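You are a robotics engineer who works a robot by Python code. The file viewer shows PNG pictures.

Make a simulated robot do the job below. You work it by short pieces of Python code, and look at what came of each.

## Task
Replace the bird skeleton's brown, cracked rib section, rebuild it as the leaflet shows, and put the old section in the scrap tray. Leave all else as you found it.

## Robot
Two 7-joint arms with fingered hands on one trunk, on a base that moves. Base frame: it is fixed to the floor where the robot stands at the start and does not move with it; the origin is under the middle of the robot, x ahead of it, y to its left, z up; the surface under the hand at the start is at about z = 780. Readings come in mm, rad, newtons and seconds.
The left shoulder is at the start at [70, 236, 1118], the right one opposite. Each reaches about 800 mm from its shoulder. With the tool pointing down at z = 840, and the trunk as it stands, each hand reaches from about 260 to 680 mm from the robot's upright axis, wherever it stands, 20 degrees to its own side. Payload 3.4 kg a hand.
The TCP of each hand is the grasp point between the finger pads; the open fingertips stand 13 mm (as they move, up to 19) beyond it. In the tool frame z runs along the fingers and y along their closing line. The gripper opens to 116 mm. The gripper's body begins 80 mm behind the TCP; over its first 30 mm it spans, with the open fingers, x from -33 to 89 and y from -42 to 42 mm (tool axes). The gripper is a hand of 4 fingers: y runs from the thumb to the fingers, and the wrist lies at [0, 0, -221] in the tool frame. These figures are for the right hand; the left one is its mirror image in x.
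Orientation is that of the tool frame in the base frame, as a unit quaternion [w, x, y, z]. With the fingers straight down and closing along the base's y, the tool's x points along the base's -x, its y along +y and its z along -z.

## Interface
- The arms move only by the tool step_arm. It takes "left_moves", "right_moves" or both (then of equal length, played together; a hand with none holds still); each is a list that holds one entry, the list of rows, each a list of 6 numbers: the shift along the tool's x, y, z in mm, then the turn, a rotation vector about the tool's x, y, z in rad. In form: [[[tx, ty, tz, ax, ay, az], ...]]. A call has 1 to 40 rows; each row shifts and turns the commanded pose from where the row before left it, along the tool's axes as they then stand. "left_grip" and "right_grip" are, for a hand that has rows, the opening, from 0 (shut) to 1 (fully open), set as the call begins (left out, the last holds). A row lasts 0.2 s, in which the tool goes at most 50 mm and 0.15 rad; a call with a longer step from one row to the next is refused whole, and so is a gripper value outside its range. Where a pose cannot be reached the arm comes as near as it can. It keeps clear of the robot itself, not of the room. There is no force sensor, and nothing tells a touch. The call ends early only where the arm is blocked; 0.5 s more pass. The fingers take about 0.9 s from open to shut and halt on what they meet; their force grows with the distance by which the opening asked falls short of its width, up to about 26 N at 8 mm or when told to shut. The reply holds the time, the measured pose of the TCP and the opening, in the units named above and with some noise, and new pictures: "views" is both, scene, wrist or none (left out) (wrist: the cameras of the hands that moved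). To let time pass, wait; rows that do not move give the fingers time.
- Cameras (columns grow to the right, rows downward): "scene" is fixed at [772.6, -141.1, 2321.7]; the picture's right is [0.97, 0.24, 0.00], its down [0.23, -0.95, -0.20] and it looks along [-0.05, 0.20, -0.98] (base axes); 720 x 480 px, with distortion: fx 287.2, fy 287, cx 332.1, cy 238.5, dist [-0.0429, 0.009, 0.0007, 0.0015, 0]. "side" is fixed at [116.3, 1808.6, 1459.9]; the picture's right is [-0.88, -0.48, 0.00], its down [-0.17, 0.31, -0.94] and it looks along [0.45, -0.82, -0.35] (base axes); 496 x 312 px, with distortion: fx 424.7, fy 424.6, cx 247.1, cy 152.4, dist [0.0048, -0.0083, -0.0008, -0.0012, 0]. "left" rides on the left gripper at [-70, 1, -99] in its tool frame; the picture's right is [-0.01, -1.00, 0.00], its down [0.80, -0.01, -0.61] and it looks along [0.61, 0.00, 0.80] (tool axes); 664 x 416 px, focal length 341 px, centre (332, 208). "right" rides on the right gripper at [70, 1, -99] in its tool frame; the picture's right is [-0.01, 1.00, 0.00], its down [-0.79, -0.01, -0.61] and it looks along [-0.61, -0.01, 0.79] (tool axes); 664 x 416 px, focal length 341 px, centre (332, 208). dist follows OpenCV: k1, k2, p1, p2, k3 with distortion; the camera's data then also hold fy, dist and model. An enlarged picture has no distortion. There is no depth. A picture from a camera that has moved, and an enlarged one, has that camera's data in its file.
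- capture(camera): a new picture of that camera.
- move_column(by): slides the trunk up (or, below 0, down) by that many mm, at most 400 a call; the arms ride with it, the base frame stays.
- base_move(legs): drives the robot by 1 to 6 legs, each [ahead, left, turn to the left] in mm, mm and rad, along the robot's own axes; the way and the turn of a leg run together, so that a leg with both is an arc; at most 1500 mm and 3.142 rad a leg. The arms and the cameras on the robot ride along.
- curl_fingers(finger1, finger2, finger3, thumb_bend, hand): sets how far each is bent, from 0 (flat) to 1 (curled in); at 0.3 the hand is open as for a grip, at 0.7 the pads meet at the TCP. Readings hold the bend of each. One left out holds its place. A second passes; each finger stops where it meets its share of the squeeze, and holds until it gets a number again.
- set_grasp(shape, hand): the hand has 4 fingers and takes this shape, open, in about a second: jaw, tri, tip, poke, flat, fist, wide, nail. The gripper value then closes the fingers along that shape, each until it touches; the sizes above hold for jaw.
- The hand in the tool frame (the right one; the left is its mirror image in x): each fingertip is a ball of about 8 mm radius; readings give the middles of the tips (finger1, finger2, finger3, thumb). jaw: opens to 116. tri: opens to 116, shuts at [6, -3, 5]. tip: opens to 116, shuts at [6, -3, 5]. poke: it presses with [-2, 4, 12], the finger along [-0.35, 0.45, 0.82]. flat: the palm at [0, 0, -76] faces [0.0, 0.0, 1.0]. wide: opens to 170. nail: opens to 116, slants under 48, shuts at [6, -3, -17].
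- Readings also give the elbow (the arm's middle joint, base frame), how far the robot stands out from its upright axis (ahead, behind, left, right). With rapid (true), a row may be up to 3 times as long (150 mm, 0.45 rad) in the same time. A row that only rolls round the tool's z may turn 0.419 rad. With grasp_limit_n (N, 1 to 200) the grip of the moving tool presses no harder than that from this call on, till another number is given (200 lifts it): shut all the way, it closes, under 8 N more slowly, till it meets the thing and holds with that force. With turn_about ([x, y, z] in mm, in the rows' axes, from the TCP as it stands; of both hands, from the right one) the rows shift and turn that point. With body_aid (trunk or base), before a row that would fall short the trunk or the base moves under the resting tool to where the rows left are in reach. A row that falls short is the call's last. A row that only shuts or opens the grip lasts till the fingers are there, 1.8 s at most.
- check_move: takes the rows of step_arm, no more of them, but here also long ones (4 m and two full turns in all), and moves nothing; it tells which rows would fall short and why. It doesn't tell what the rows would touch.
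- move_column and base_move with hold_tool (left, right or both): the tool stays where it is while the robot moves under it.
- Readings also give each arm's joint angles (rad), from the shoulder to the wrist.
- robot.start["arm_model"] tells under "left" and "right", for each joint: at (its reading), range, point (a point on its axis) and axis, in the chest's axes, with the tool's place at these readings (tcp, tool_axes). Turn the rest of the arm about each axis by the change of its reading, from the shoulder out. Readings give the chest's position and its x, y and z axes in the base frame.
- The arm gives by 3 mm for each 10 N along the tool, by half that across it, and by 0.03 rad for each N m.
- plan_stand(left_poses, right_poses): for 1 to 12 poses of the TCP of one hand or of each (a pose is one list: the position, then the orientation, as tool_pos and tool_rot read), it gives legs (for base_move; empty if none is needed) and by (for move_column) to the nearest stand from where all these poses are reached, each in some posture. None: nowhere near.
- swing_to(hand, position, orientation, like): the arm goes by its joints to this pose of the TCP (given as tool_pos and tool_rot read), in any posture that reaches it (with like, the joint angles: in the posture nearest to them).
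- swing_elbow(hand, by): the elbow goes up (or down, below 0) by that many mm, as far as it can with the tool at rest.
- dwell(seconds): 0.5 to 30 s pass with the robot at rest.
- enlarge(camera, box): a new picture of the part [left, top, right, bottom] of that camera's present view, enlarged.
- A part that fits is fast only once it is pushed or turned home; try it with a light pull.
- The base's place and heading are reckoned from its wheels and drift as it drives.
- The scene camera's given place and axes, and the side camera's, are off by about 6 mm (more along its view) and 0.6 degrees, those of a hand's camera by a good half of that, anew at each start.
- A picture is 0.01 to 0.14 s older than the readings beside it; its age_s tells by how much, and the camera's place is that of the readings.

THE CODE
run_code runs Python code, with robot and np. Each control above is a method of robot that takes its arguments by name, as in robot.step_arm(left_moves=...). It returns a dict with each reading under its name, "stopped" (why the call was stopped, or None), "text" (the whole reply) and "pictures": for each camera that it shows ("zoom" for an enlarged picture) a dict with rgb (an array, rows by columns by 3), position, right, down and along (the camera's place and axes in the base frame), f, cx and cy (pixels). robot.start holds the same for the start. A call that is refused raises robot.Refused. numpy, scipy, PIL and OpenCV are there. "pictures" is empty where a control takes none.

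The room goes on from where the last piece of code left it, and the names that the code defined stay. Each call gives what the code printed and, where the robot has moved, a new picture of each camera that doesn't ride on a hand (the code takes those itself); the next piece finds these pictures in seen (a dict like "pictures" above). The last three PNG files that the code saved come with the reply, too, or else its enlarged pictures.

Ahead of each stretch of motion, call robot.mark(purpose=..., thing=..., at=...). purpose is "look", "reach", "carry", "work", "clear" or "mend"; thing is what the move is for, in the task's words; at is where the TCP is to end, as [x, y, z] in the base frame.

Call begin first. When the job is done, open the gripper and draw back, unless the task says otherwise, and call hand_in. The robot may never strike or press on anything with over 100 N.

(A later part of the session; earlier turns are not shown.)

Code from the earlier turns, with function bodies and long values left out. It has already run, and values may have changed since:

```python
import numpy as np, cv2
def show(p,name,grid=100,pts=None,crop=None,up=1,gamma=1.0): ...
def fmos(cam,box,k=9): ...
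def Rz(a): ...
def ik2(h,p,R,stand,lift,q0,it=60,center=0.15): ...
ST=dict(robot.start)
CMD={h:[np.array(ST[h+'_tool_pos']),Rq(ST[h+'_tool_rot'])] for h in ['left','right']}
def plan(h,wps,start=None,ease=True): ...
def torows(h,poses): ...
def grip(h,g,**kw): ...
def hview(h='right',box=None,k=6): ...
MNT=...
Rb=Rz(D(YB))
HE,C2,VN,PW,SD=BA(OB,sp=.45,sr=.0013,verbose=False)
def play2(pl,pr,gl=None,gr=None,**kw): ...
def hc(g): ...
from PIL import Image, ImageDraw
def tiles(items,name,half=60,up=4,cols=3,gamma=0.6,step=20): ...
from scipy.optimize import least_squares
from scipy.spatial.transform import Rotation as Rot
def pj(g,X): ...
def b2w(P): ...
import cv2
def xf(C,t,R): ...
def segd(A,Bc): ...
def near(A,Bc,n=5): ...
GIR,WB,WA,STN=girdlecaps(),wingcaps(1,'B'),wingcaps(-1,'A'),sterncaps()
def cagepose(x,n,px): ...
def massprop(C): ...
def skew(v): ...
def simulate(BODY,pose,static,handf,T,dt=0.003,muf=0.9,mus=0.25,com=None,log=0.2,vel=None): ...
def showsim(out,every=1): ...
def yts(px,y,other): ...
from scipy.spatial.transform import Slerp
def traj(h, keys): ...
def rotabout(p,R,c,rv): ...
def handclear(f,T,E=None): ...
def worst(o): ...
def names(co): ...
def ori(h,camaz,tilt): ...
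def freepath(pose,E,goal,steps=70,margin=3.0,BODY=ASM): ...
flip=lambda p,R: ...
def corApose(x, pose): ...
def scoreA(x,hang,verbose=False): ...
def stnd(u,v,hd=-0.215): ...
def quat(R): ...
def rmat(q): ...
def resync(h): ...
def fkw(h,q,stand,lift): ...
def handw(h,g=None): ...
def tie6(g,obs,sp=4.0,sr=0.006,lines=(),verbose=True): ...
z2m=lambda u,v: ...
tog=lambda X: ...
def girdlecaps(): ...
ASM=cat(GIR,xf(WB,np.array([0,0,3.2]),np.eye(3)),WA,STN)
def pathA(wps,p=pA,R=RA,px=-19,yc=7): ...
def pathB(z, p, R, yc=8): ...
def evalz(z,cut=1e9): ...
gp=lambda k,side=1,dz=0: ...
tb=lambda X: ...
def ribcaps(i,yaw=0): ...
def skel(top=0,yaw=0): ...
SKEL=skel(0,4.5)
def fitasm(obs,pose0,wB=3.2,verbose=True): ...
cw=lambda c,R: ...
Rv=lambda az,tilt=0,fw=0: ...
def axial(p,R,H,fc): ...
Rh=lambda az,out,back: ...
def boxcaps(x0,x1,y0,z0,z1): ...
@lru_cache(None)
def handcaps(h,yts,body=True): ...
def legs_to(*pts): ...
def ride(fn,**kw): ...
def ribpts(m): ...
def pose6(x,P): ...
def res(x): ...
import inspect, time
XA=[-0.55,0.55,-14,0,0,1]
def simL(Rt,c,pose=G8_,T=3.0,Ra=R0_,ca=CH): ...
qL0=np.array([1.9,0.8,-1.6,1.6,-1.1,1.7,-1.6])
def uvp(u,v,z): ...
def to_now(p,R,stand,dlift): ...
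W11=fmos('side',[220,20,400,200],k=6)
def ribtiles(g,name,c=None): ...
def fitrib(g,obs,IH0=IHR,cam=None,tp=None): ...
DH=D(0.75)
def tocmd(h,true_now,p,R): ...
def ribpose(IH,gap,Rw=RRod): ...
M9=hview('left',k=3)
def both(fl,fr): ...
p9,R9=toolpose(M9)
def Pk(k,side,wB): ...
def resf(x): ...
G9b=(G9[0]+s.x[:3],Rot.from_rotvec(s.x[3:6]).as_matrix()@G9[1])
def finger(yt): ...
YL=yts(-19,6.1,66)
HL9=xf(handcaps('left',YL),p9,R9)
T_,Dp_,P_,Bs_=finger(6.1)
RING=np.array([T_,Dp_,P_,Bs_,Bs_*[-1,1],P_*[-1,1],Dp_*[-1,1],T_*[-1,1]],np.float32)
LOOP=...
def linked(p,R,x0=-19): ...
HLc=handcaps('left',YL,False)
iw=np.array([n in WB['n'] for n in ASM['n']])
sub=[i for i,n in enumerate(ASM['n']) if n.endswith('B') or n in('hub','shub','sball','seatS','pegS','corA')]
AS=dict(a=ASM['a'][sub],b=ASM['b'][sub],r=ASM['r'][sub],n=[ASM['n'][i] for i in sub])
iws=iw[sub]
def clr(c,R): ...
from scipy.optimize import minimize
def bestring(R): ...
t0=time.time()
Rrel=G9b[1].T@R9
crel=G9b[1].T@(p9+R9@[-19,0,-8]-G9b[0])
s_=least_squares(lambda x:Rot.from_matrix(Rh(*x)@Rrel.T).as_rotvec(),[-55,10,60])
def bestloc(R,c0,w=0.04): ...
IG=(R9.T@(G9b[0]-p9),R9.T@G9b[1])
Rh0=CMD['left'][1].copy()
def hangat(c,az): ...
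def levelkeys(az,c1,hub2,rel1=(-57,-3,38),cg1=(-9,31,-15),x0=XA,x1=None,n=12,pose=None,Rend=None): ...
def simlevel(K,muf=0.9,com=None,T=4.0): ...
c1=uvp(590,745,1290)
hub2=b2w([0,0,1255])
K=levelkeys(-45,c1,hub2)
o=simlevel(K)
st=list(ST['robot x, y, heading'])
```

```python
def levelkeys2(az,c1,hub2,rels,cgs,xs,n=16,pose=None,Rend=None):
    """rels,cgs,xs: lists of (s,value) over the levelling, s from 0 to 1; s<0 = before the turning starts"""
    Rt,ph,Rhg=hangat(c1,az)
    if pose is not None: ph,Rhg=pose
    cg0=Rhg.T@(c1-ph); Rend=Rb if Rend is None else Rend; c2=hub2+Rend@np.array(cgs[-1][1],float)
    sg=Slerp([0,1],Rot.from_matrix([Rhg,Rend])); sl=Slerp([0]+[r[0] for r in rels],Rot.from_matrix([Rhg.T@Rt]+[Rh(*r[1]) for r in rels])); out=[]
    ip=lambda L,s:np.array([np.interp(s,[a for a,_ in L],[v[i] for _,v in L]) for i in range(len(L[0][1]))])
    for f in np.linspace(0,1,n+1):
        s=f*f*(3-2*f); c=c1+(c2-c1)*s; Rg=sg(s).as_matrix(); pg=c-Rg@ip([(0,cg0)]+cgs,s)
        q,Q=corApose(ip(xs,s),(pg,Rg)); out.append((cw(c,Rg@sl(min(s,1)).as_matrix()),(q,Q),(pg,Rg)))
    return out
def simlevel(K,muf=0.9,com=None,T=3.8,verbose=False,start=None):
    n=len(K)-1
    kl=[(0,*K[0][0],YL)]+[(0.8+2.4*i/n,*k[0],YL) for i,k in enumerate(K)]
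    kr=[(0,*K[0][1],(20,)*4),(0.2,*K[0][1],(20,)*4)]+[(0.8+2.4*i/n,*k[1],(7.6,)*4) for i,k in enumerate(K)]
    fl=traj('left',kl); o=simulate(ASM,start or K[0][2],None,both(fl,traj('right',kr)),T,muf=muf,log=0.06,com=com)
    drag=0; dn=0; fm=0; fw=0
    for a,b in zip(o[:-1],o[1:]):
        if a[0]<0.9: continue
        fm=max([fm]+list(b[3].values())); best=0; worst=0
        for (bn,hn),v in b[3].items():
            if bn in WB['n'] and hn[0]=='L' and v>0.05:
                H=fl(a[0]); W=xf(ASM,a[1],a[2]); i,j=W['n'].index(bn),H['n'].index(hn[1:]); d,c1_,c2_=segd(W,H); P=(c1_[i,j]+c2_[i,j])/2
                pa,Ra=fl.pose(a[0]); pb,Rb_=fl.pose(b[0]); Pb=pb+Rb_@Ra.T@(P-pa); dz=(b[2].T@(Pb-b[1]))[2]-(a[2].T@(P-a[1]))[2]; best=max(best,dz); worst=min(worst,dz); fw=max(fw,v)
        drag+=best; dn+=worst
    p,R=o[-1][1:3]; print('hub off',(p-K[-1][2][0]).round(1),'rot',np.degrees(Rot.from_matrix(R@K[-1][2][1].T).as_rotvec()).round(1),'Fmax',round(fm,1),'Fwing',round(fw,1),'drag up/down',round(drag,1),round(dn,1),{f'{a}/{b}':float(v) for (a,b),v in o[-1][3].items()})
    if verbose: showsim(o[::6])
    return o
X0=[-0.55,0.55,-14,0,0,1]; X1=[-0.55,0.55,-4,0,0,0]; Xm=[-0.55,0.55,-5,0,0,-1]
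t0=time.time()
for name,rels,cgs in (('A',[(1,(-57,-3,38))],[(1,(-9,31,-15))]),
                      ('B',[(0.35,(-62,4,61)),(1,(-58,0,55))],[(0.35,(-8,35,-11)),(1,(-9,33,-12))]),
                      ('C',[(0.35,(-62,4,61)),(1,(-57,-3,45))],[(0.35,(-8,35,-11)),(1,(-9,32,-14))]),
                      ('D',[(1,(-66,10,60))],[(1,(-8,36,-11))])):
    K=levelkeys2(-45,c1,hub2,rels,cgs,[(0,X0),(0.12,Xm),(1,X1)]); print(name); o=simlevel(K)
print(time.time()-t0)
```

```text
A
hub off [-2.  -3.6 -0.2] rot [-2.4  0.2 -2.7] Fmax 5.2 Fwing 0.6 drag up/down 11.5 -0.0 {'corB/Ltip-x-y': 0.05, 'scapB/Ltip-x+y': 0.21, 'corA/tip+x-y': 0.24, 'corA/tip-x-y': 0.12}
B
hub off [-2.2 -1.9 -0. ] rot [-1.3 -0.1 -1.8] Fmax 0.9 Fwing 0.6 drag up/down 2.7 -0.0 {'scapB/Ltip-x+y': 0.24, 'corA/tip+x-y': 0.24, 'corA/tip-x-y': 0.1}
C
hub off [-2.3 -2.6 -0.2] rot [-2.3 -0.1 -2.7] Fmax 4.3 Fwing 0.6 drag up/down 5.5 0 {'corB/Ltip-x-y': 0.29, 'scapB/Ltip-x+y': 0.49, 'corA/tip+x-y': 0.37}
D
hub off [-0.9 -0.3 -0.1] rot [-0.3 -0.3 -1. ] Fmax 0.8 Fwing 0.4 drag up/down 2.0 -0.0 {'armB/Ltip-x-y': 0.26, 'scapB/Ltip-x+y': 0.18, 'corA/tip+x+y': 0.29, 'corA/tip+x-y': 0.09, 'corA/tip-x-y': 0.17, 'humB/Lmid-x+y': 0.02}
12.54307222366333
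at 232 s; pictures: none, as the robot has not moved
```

```python
RELS=[(0.35,(-63,6,61)),(1,(-60,3,57))]; CGS=[(0.35,(-8,35.5,-11)),(1,(-8.5,34,-11.5))]; XS=[(0,X0),(0.12,Xm),(1,X1)]
K=levelkeys2(-45,c1,hub2,RELS,CGS,XS)
for mu in (0.9,0.5): o=simlevel(K,muf=mu)
for com in ([-36,0,-33],[-26,0,-33]): o=simlevel(K,com=com)
for lift in (210,):
    ql,qr=qL0,np.array([.8,.7,-.6,1.8,2,-1.1,-1.3]); print('lift',lift)
    KK=K[::4]+[tuple((a[0]-[0,0,dz],a[1]) for a in K[-1]) for dz in (100,212)]
    for l,r,g in KK:
        ql,e1,m1,el1=ik2('left',*l,st,lift,ql); qr,e2,m2,el2=ik2('right',*r,st,lift,qr)
        HL=xf(handcaps('left',YL),*l); HR=xf(handcaps('right',(7.6,)*4),*r)
        print(ql.round(2),round(e1,1),round(m1,2),el1.round(),'|',qr.round(2),round(e2,1),round(m2,2),near(HL,HR,1),near(HL,SKEL,1),near(HR,SKEL,1),near(xf(ASM,*g),SKEL,1))
def synth(h,pose,f=700,W=1328,H=832):
    p,R=pose; C=R@MNT[h][1]; return dict(rgb=np.zeros((H,W,3),np.uint8),position=p+R@MNT[h][0],right=C[:,0],down=C[:,1],along=C[:,2],f=682,cx=W/2,cy=H/2)
def render(g,Cs,cols,name=None):
    im=np.ascontiguousarray(g['rgb'].copy()); items=[]
    for C,col in zip(Cs,cols):
        for a,b,r in zip(C['a'],C['b'],C['r']):
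            n=max(2,int(np.linalg.norm(b-a)/1.0))
            for t in np.linspace(0,1,n):
                X=a+(b-a)*t; z=(X-g['position'])@g['along']
                if z>25: items.append((np.linalg.norm(X-g['position'])-r*0.5,X,r,z,col))
    for d,X,r,z,col in sorted(items,key=lambda i:-i[0]):
        u=pj(g,X); k=max(.45,min(1,1.5-d/400)) if d<900 else 1
        if abs(u).max()<4000: cv2.circle(im,(int(u[0]),int(u[1])),int(r*g['f']/z),tuple(int(c*k) for c in col),-1)
    if name: Image.fromarray(im).save(name)
    return im
l,r,g=[(a[0]-[0,0,100],a[1]) for a in K[-1]]
Cs=[xf(ASM,*g),xf(handcaps('left',YL),*l),xf(handcaps('right',(7.6,)*4),*r),SKEL]; cols=[(240,220,180),(60,140,200),(60,180,120),(200,160,30)]
sd=dict(W11); sd['rgb']=np.zeros_like(W11['rgb'])
im=np.vstack([render(synth('left',l),Cs,cols),render(synth('right',r),Cs,cols)]); Image.fromarray(im).save('a.png'); render(sd,Cs,cols,'b.png');
```

```text
hub off [-1.7 -1.2 -0. ] rot [-0.8 -0.3 -1.6] Fmax 0.8 Fwing 0.5 drag up/down 2.6 -0.0 {'scapB/Ltip-x+y': 0.24, 'corA/tip+x-y': 0.24, 'corA/tip-x-y': 0.1}
hub off [-2.1 -1.  -0. ] rot [-0.7 -0.6 -2.1] Fmax 0.7 Fwing 0.4 drag up/down 3.2 -0.0 {'scapB/Ltip-x+y': 0.24, 'corA/tip+x-y': 0.24, 'corA/tip-x-y': 0.1}
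hub off [-1.6 -1.3 -0. ] rot [-0.8 -0.2 -1.5] Fmax 0.8 Fwing 0.4 drag up/down 2.7 -0.0 {'scapB/Ltip-x+y': 0.22, 'corA/tip+x-y': 0.31, 'corA/tip-x-y': 0.05, 'humB/Lmid-x+y': 0.02}
hub off [-1.8 -1.2 -0. ] rot [-0.8 -0.4 -1.7] Fmax 0.9 Fwing 0.6 drag up/down 2.2 -0.0 {'scapB/Ltip-x+y': 0.26, 'corA/tip+x-y': 0.16, 'corA/tip-x-y': 0.16}
lift 210
[ 1.89  0.65 -1.51  1.56 -1.03  1.58 -1.12] 0.0 0.43 [ 617.  948. 1406.] | [ 0.73  0.61 -0.73  1.94  1.53 -0.77 -0.93] 0.0 0.57 [('tip-x-y', 'mid+x+y', 30.4)] [('tip-x+y', 'rod', 142.9)] [('mid+x-y', 'rod', 72.1)] [('plate', 'rod', 49.4)]
[ 1.84  0.65 -1.5   1.51 -0.96  1.6  -1.17] 0.0 0.41 [ 620.  947. 1395.] | [ 0.82  0.7  -0.78  2.02  1.46 -0.83 -0.71] 0.0 0.49 [('tip-x-y', 'mid+x+y', 33.5)] [('tip-x+y', 'rod', 135.3)] [('tip+x-y', 'rod', 81.8)] [('plate', 'rod', 40.4)]
[ 1.72  0.65 -1.47  1.41 -0.82  1.63 -1.3 ] 0.0 0.38 [ 626.  946. 1369.] | [ 1.13  0.77 -0.99  2.09  1.4  -0.99 -0.34] 0.0 0.43 [('tip+x-y', 'prox+x+y', 30.7)] [('tip+x+y', 'rod', 117.0)] [('tip+x-y', 'rod', 87.3)] [('plate', 'rod', 42.5)]
[ 1.58  0.65 -1.42  1.33 -0.7   1.67 -1.46] 0.0 0.34 [ 629.  945. 1337.] | [ 1.45  0.72 -1.21  2.05  1.49 -1.19 -0.1 ] 0.0 0.46 [('tip+x-y', 'prox+x+y', 28.5)] [('tip+x+y', 'rod', 93.4)] [('tip-x-y', 'rod', 97.5)] [('fingA', 'rod', 62.2)]
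[ 1.52  0.64 -1.4   1.29 -0.65  1.69 -1.53] 0.0 0.31 [ 630.  941. 1323.] | [ 1.57  0.66 -1.29  2.01  1.55 -1.28 -0.02] 0.0 0.51 [('tip+x-y', 'prox+x+y', 27.5)] [('tip+x+y', 'rod', 83.9)] [('tip-x-y', 'rod', 99.8)] [('fingA', 'rod', 72.8)]
[ 1.33  0.62 -1.42  1.26 -0.76  1.61 -1.69] 0.0 0.39 [ 625.  939. 1279.] | [ 1.31  0.69 -1.33  2.06  1.29 -1.17 -0.03] 0.0 0.46 [('tip+x-y', 'prox+x+y', 27.5)] [('tip-x+y', 'rod', 22.3)] [('tip-x+y', 'rod', 24.4)] [('hub', 'rod', 5.0)]
[ 1.14  0.52 -1.42  1.05 -0.89  1.57 -1.9 ] 0.0 0.44 [ 617.  914. 1228.] | [ 0.95  0.65 -1.29  1.96  1.   -1.08 -0.14] 0.0 0.55 [('tip+x-y', 'prox+x+y', 27.5)] [('tip-x+y', 'rib0+1', 7.9)] [('tip+x-y', 'rib0-3', -2.7)] [('hub', 'rod', -11.0)]
at 232 s; pictures: a.png, b.png
```

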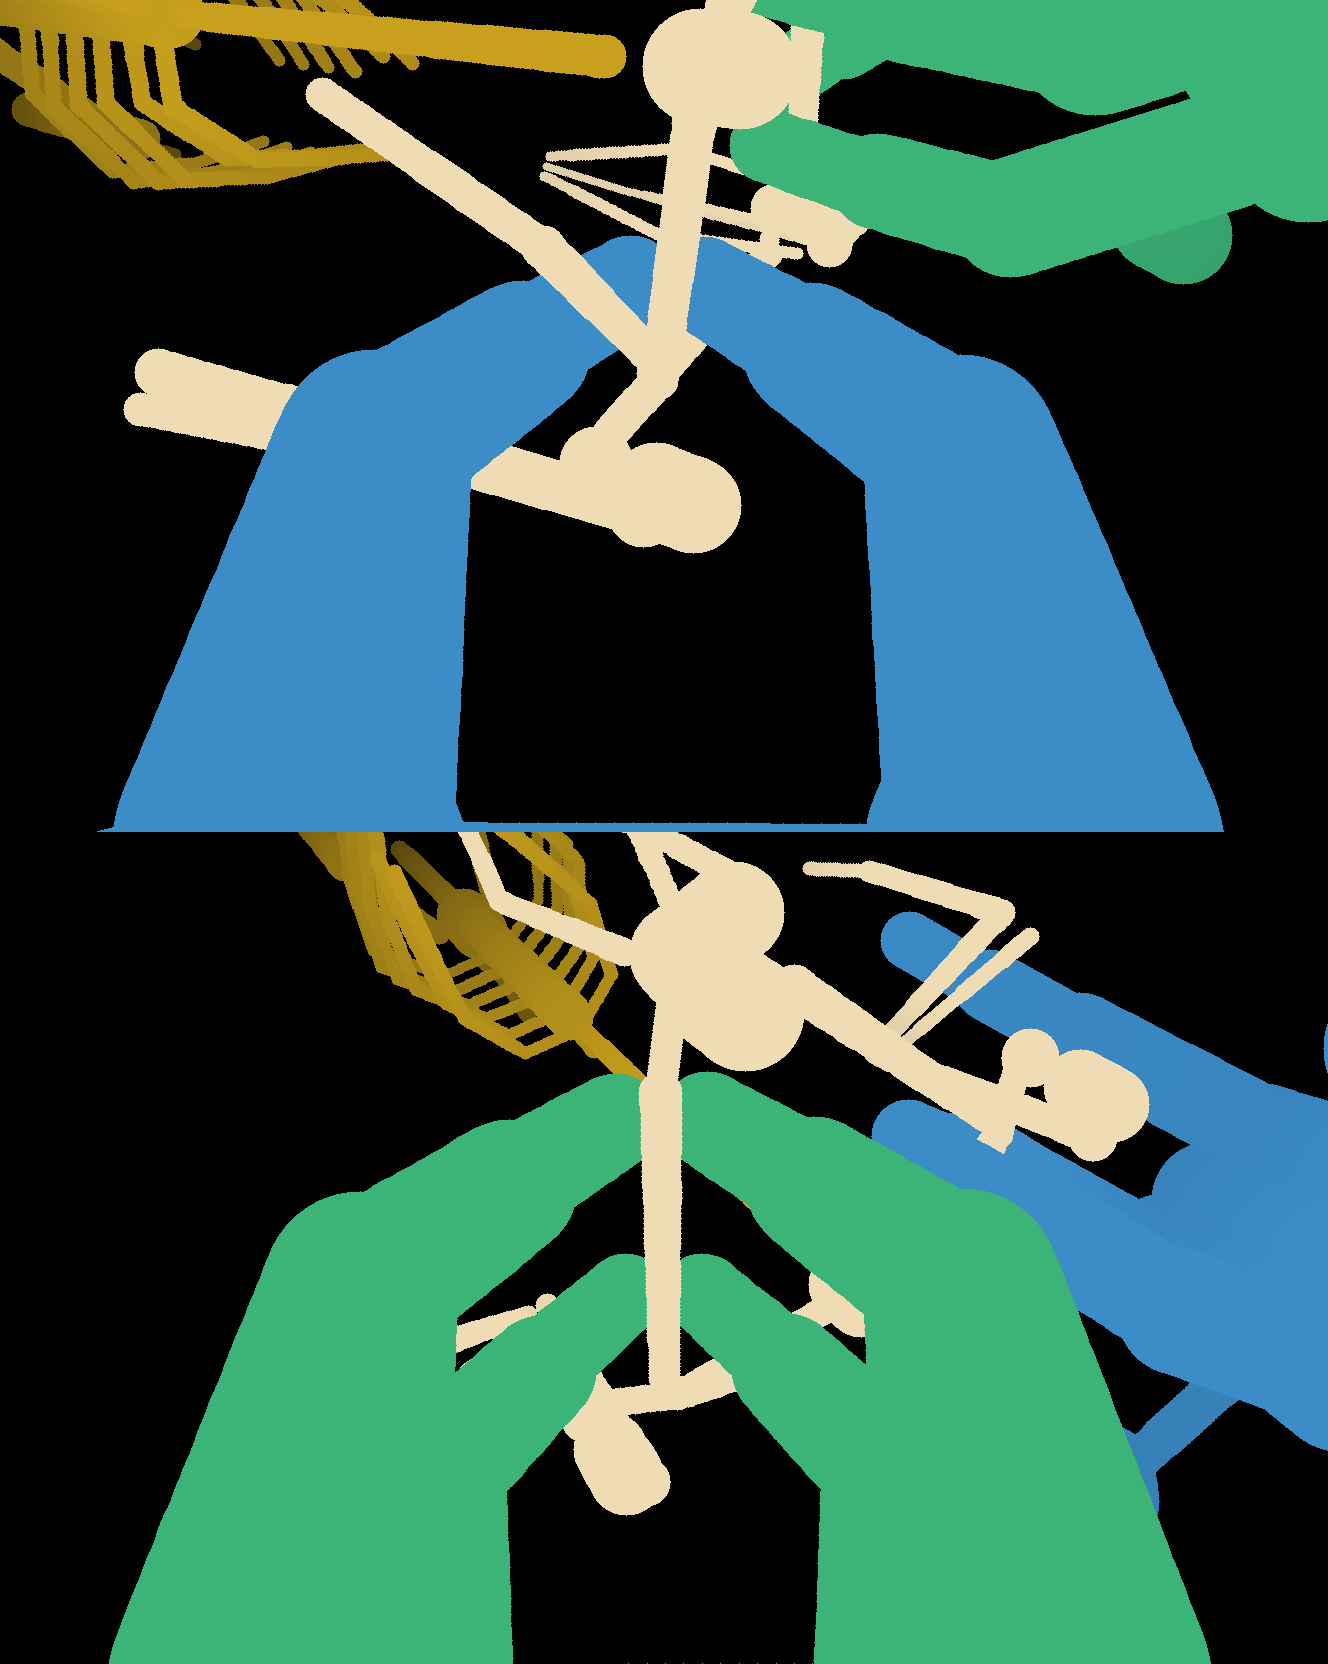

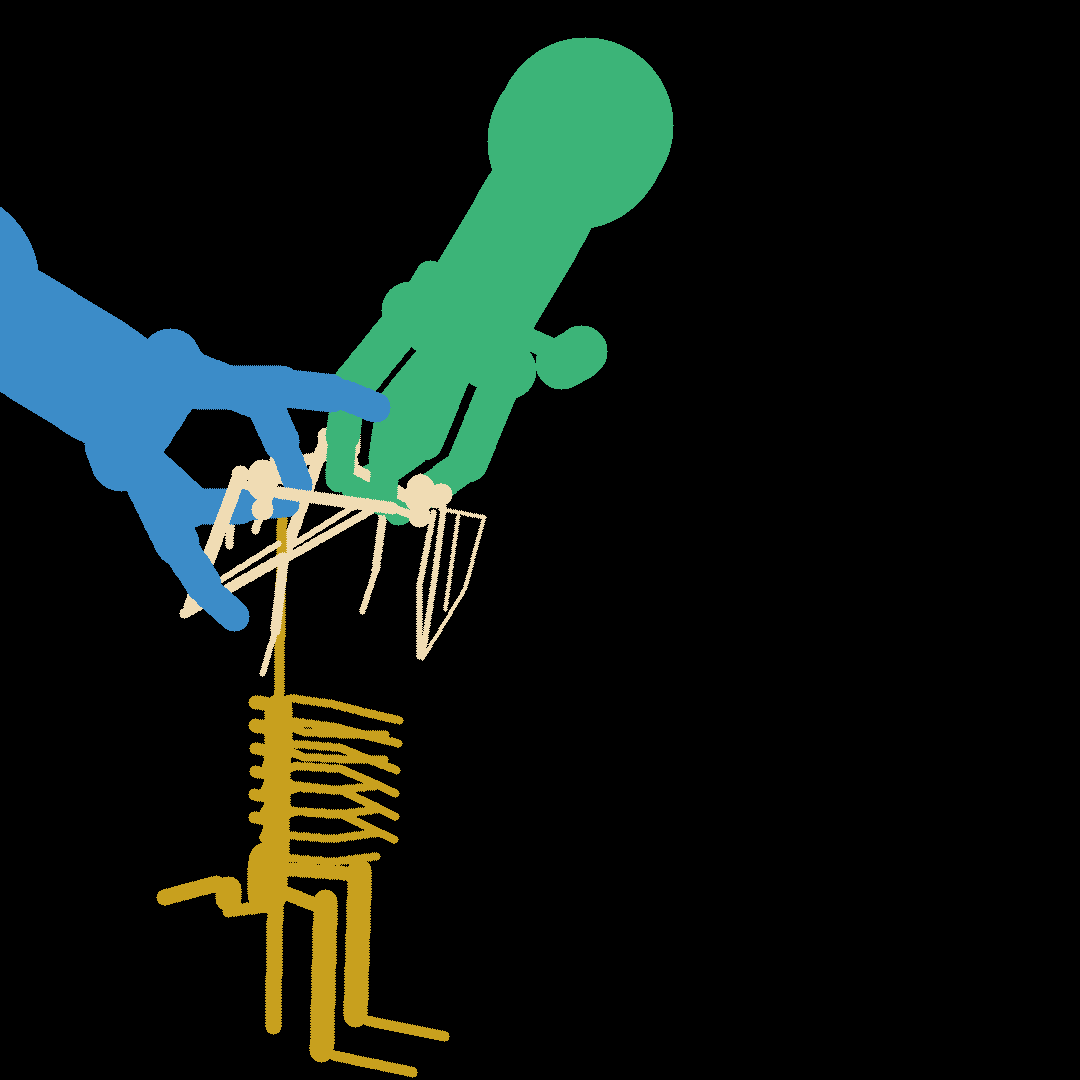

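```python
c=hc(M9); print({k:pj(c,v).round() for k,v in PW.items() if k in('rod','P3','P4','P5','P6','P9','P10')})
tiles([(M9,1620,459,'rod'),(M9,1437,305,'a'),(M9,1497,342,'b'),(M9,1420,373,'hub')],'a.png',half=40,up=6,step=10,cols=4)
OFR=np.array([2.0,7.0,-1.0]); OFL=np.array([3.0,5.0,0.])
def t2c(h,pose):
    p,R=pose; return p-(OFR if h=='right' else OFL),Rz(-DH)@R
K=levelkeys2(-45,c1,hub2,RELS,CGS,XS)
Lh,Rg_,Gh=K[0]; Rpre=(Rg_[0]-Rg_[1][:,2]*50,Rg_[1]); print(Lh[0],Rg_[0],Rpre[0],'\n',Rg_[1])
cr=CMD['right'][0]; Rr=CMD['right'][1]; pe,Re=t2c('right',Rpre)
sl=Slerp([0,1],Rot.from_matrix([Rr,Re]))
pr=[tuple(CMD['right'])]*2+plan('right',[(cr+[-8,0,8],Rr,8,6),(cr+[-22,-3,60],Rr,22,30),(np.array([650,490,1170.]),sl(0.45).as_matrix(),34,80),(pe,Re,30)])
pl=plan('left',[(*t2c('left',Lh),22)]); print(len(pr),len(pl))
pl=[tuple(CMD['left'])]*(len(pr)+1-len(pl))+pl; pr=pr+[pr[-1]]
for i,(l,r) in enumerate(zip(pl,pr)):
    if i%2: continue
    lp,lR=l[0]+OFL,Rz(DH)@l[1]; A=xf(ASM,lp+lR@IG[0],lR@IG[1]); HR=xf(handcaps('right',(45,)*4),r[0]+OFR,Rz(DH)@r[1]); HL=xf(handcaps('left',YL),lp,lR)
    print(i,r[0].round(),l[0].round(),near(HR,SKEL,1),near(HR,A,1),near(HR,HL,1),near(A,SKEL,1))
print(robot.check_move(left_moves=[torows('left',pl)],right_moves=[torows('right',pr)])['text'])
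```

```text
{'P3': array([1360.,  396.]), 'P4': array([1404.,  435.]), 'P6': array([1494.,  338.]), 'P5': array([1433.,  303.]), 'rod': array([1605.,  453.]), 'P9': array([1696.,  342.]), 'P10': array([1708.,  430.])}
[ 715.77  617.69 1280.66] [ 737.53  566.76 1231.29] [ 713.27  524.67 1243.13] 
 [[-0.84 -0.26  0.49]
 [ 0.37  0.4   0.84]
 [-0.41  0.88 -0.24]]
17 15
0 [678. 564. 999.] [ 674.  911. 1301.] [('box', 'rod', 1.5)] [('wrist', 'keel1', 239.1)] [('wrist', 'tip+x-y', 243.7)] [('keel2', 'rod', 290.0)]
2 [ 673.  564. 1005.] [ 674.  911. 1301.] [('tip-x-y', 'rib0-2', 6.8)] [('wrist', 'keel1', 240.1)] [('wrist', 'tip+x-y', 242.8)] [('keel2', 'rod', 290.0)]
4 [ 663.  563. 1034.] [ 678.  879. 1299.] [('box', 'rod', 19.5)] [('wrist', 'keel1', 210.0)] [('wrist', 'tip+x-y', 205.3)] [('keel2', 'rod', 256.4)]
6 [ 656.  551. 1074.] [ 684.  835. 1296.] [('tip-x+y', 'rod', 45.5)] [('prox-x+y', 'keel2', 177.2)] [('wrist', 'tip+x-y', 186.6)] [('keel2', 'rod', 214.5)]
8 [ 653.  518. 1127.] [ 690.  792. 1293.] [('tip-x+y', 'rod', 42.1)] [('prox-x+y', 'keel2', 160.5)] [('prox-x+y', 'tip+x-y', 192.7)] [('keel1', 'rod', 176.3)]
10 [ 662.  500. 1177.] [ 695.  749. 1290.] [('tip-x+y', 'rod', 81.1)] [('tip-x+y', 'keel1', 132.7)] [('mid-x+y', 'tip+x-y', 161.3)] [('keel2', 'rod', 142.9)]
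12 [ 679.  503. 1205.] [ 701.  706. 1287.] [('tip+x-y', 'rod', 94.3)] [('tip+x+y', 'keel1', 94.2)] [('tip+x+y', 'tip+x-y', 119.1)] [('keel2', 'rod', 115.4)]
14 [ 701.  513. 1232.] [ 706.  663. 1284.] [('tip+x-y', 'rod', 78.8)] [('tip+x+y', 'pegS', 53.8)] [('tip+x+y', 'tip+x-y', 68.9)] [('plate', 'rod', 84.5)]
16 [ 711.  518. 1244.] [ 712.  622. 1281.] [('tip+x-y', 'rod', 77.8)] [('tip+x+y', 'pegS', 33.7)] [('tip+x+y', 'tip+x-y', 38.5)] [('plate', 'rod', 55.7)]
every row is in reach
left fingertips at the last pose, as now bent (base frame): [[733.0, 598.0, 1276.0], [745.0, 662.0, 1252.0], [656.0, 576.0, 1297.0], [724.0, 590.0, 1280.0]]
right fingertips at the last pose, as now bent (base frame): [[694.0, 537.0, 1257.0], [724.0, 525.0, 1278.0], [740.0, 499.0, 1221.0], [706.0, 516.0, 1213.0]]
at 232 s; pictures: scene, side, a.png
```

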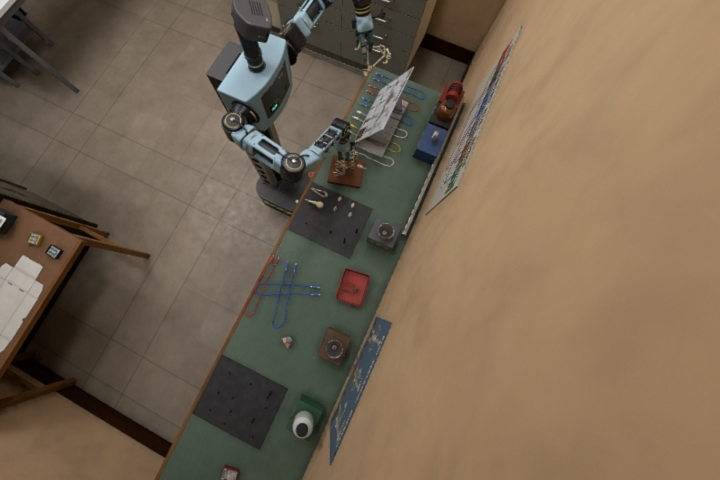

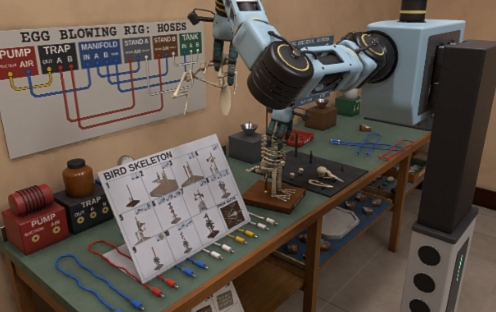

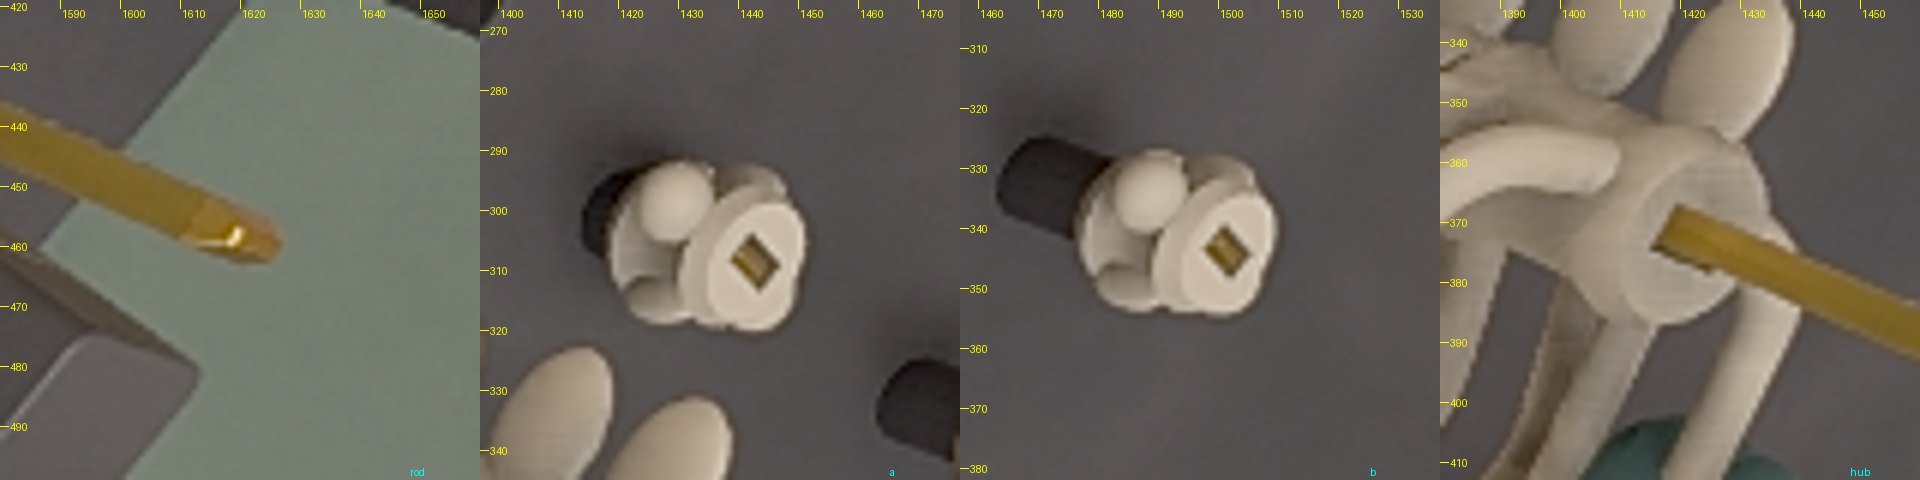

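```python
cam9,tn9=tie6(M9,[('rod',1622.5,459),('P5',1442.5,308.5),('P6',1501.5,343.7),(b2w([0,0,1012.5]),1422,373)],sp=10,sr=0.02)
robot.mark(purpose='clear',thing='spare rib section',at=[float(x) for x in cr+[-22,-3,60]])
grip('right',0.64,quiet=True); print(ST['right_fingertips'])
N17=hview('right',box=[160,60,504,380],k=4)
robot.mark(purpose='reach',thing='shoulder piece (collar bar)',at=[float(x) for x in pe])
pl=plan('left',[(*t2c('left',Lh),20)]); pr=pr[2:]
pl=[tuple(CMD['left'])]*1+pl
play2(pl,pr)
print(ST['left_fingertips'],ST['right_fingertips'],ST['trunk travel left (down, up)'])
N18=hview('right',k=3); M10=hview('left',k=3)
Image.fromarray(np.vstack([np.array(show(N18,None,100,gamma=.8)),np.array(show(M10,None,100,gamma=.8))])).resize((1500,1880)).save('a.png')
W13=fmos('side',[215,30,335,200],k=7); show(W13,'b.png',100,gamma=.8)
```

```text
tie [-2.4 11.6 -0.3] [-0.04 -0.02  0.25] res [-0.1  0.1 -0.2  0.4  0.6 -0.2 -0.3 -0.4 -0.2  1.2 -0.2 -0.3 -0.1  0.2] tool [ 674.1  919.  1300.1] tool-cmd [ 0.   7.9 -0.7]
[[19.3, 44.7, 5.2], [-19.0, 44.4, 5.5], [-18.8, -46.4, 4.3], [18.7, -44.6, 4.4]]
left t 238.5 pos [ 715.3  610.9 1281. ] off [ 2.53 -1.79  0.34] rot(mrad) [-2.39  0.67 -2.43] gap 0.0 q [1.963, 0.62, -1.602, 1.536, -0.974, 1.541, -1.152]
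right t 238.5 pos [ 714.   515.8 1244.1] off [ 2.73 -1.87 -0.03] rot(mrad) [ 5.25 -1.   -5.85] gap 75.1 q [1.14, 1.033, -1.187, 2.047, 2.098, -0.45, -1.171]
[[-19.5, 7.6, 4.8], [18.6, 65.7, 3.6], [18.6, -66.0, 4.4], [-19.1, -4.6, 4.9]] [[19.3, 44.7, 5.2], [-19.0, 44.4, 5.5], [-18.6, -44.9, 4.7], [18.7, -44.6, 4.4]] [-833.0, 107.0]
at 239 s; pictures: scene, side, a.png, b.png
```

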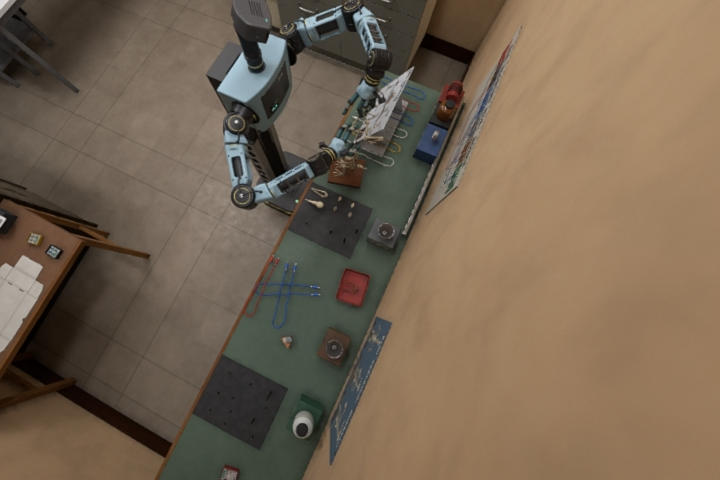

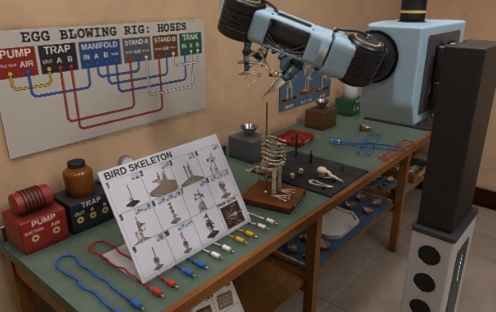

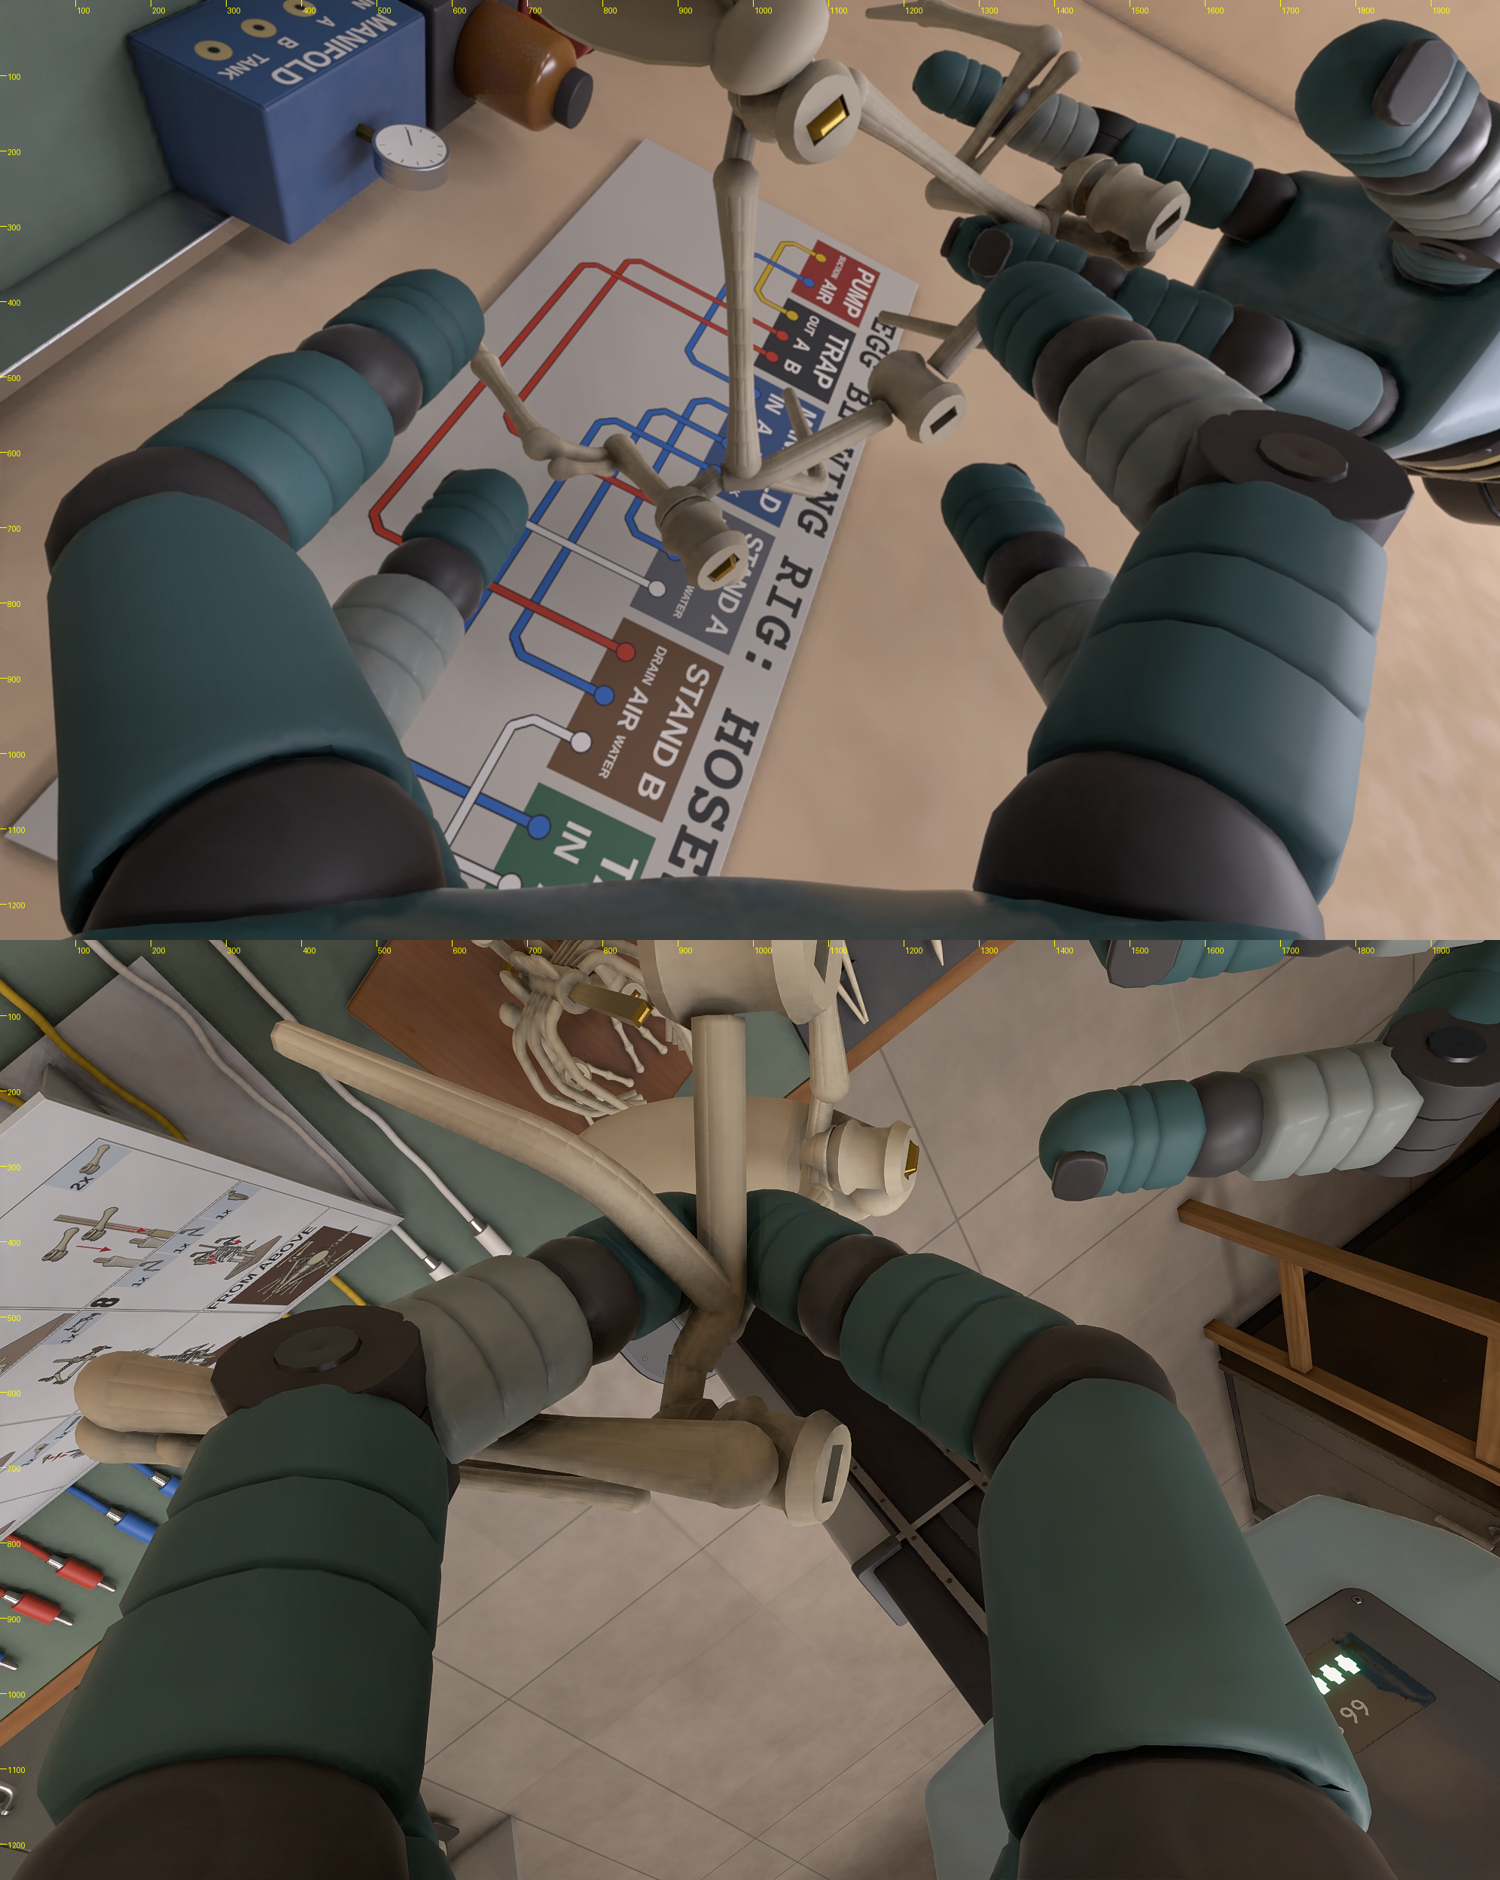

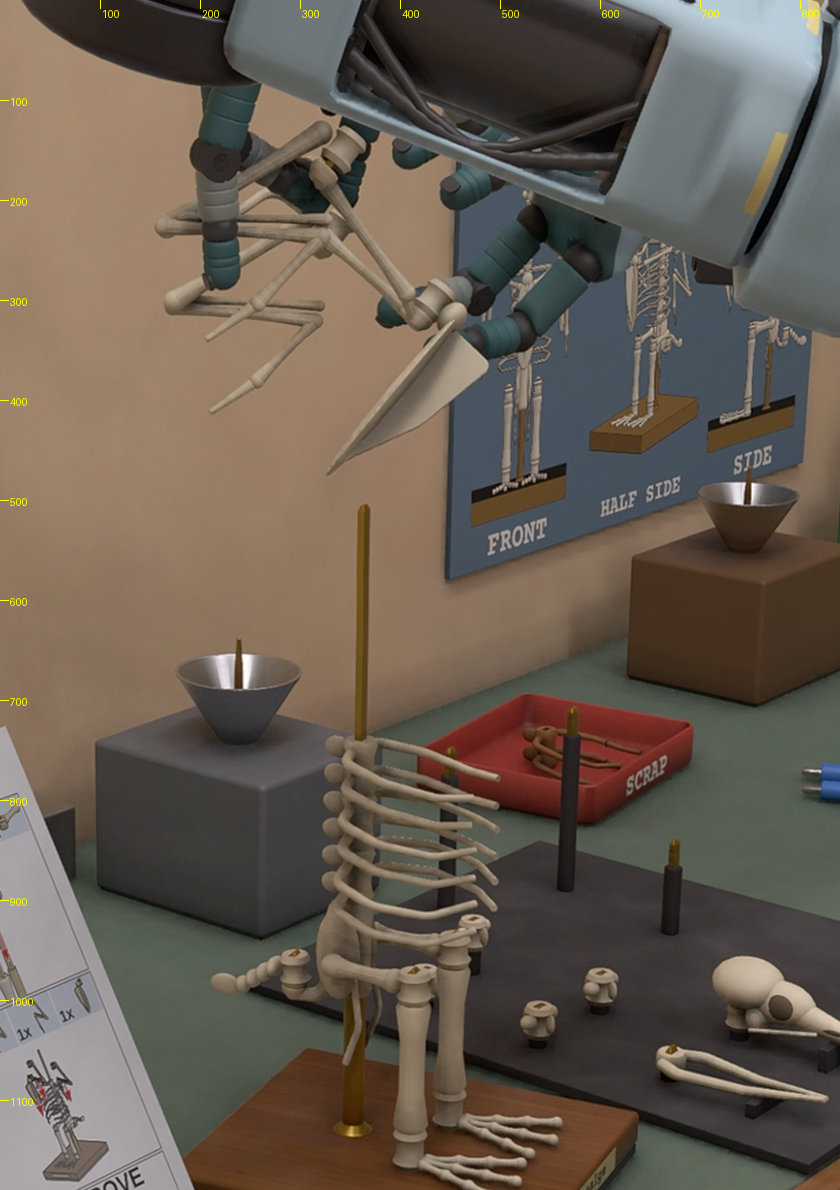

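```python
tiles([(N18,1100,155,'sp'),(N18,1252,558,'h'),(N18,960,752,'pegA'),(N18,1553,295,'wtB'),(N18,977,235,'ckA'),(N18,985,615,'csA'),(M10,850,95,'rod'),(M10,1210,292,'sp'),(M10,1106,706,'wtB')],'a.png',half=50,up=6,step=10,gamma=.8)
```

```text
at 239 s; pictures: a.png
```

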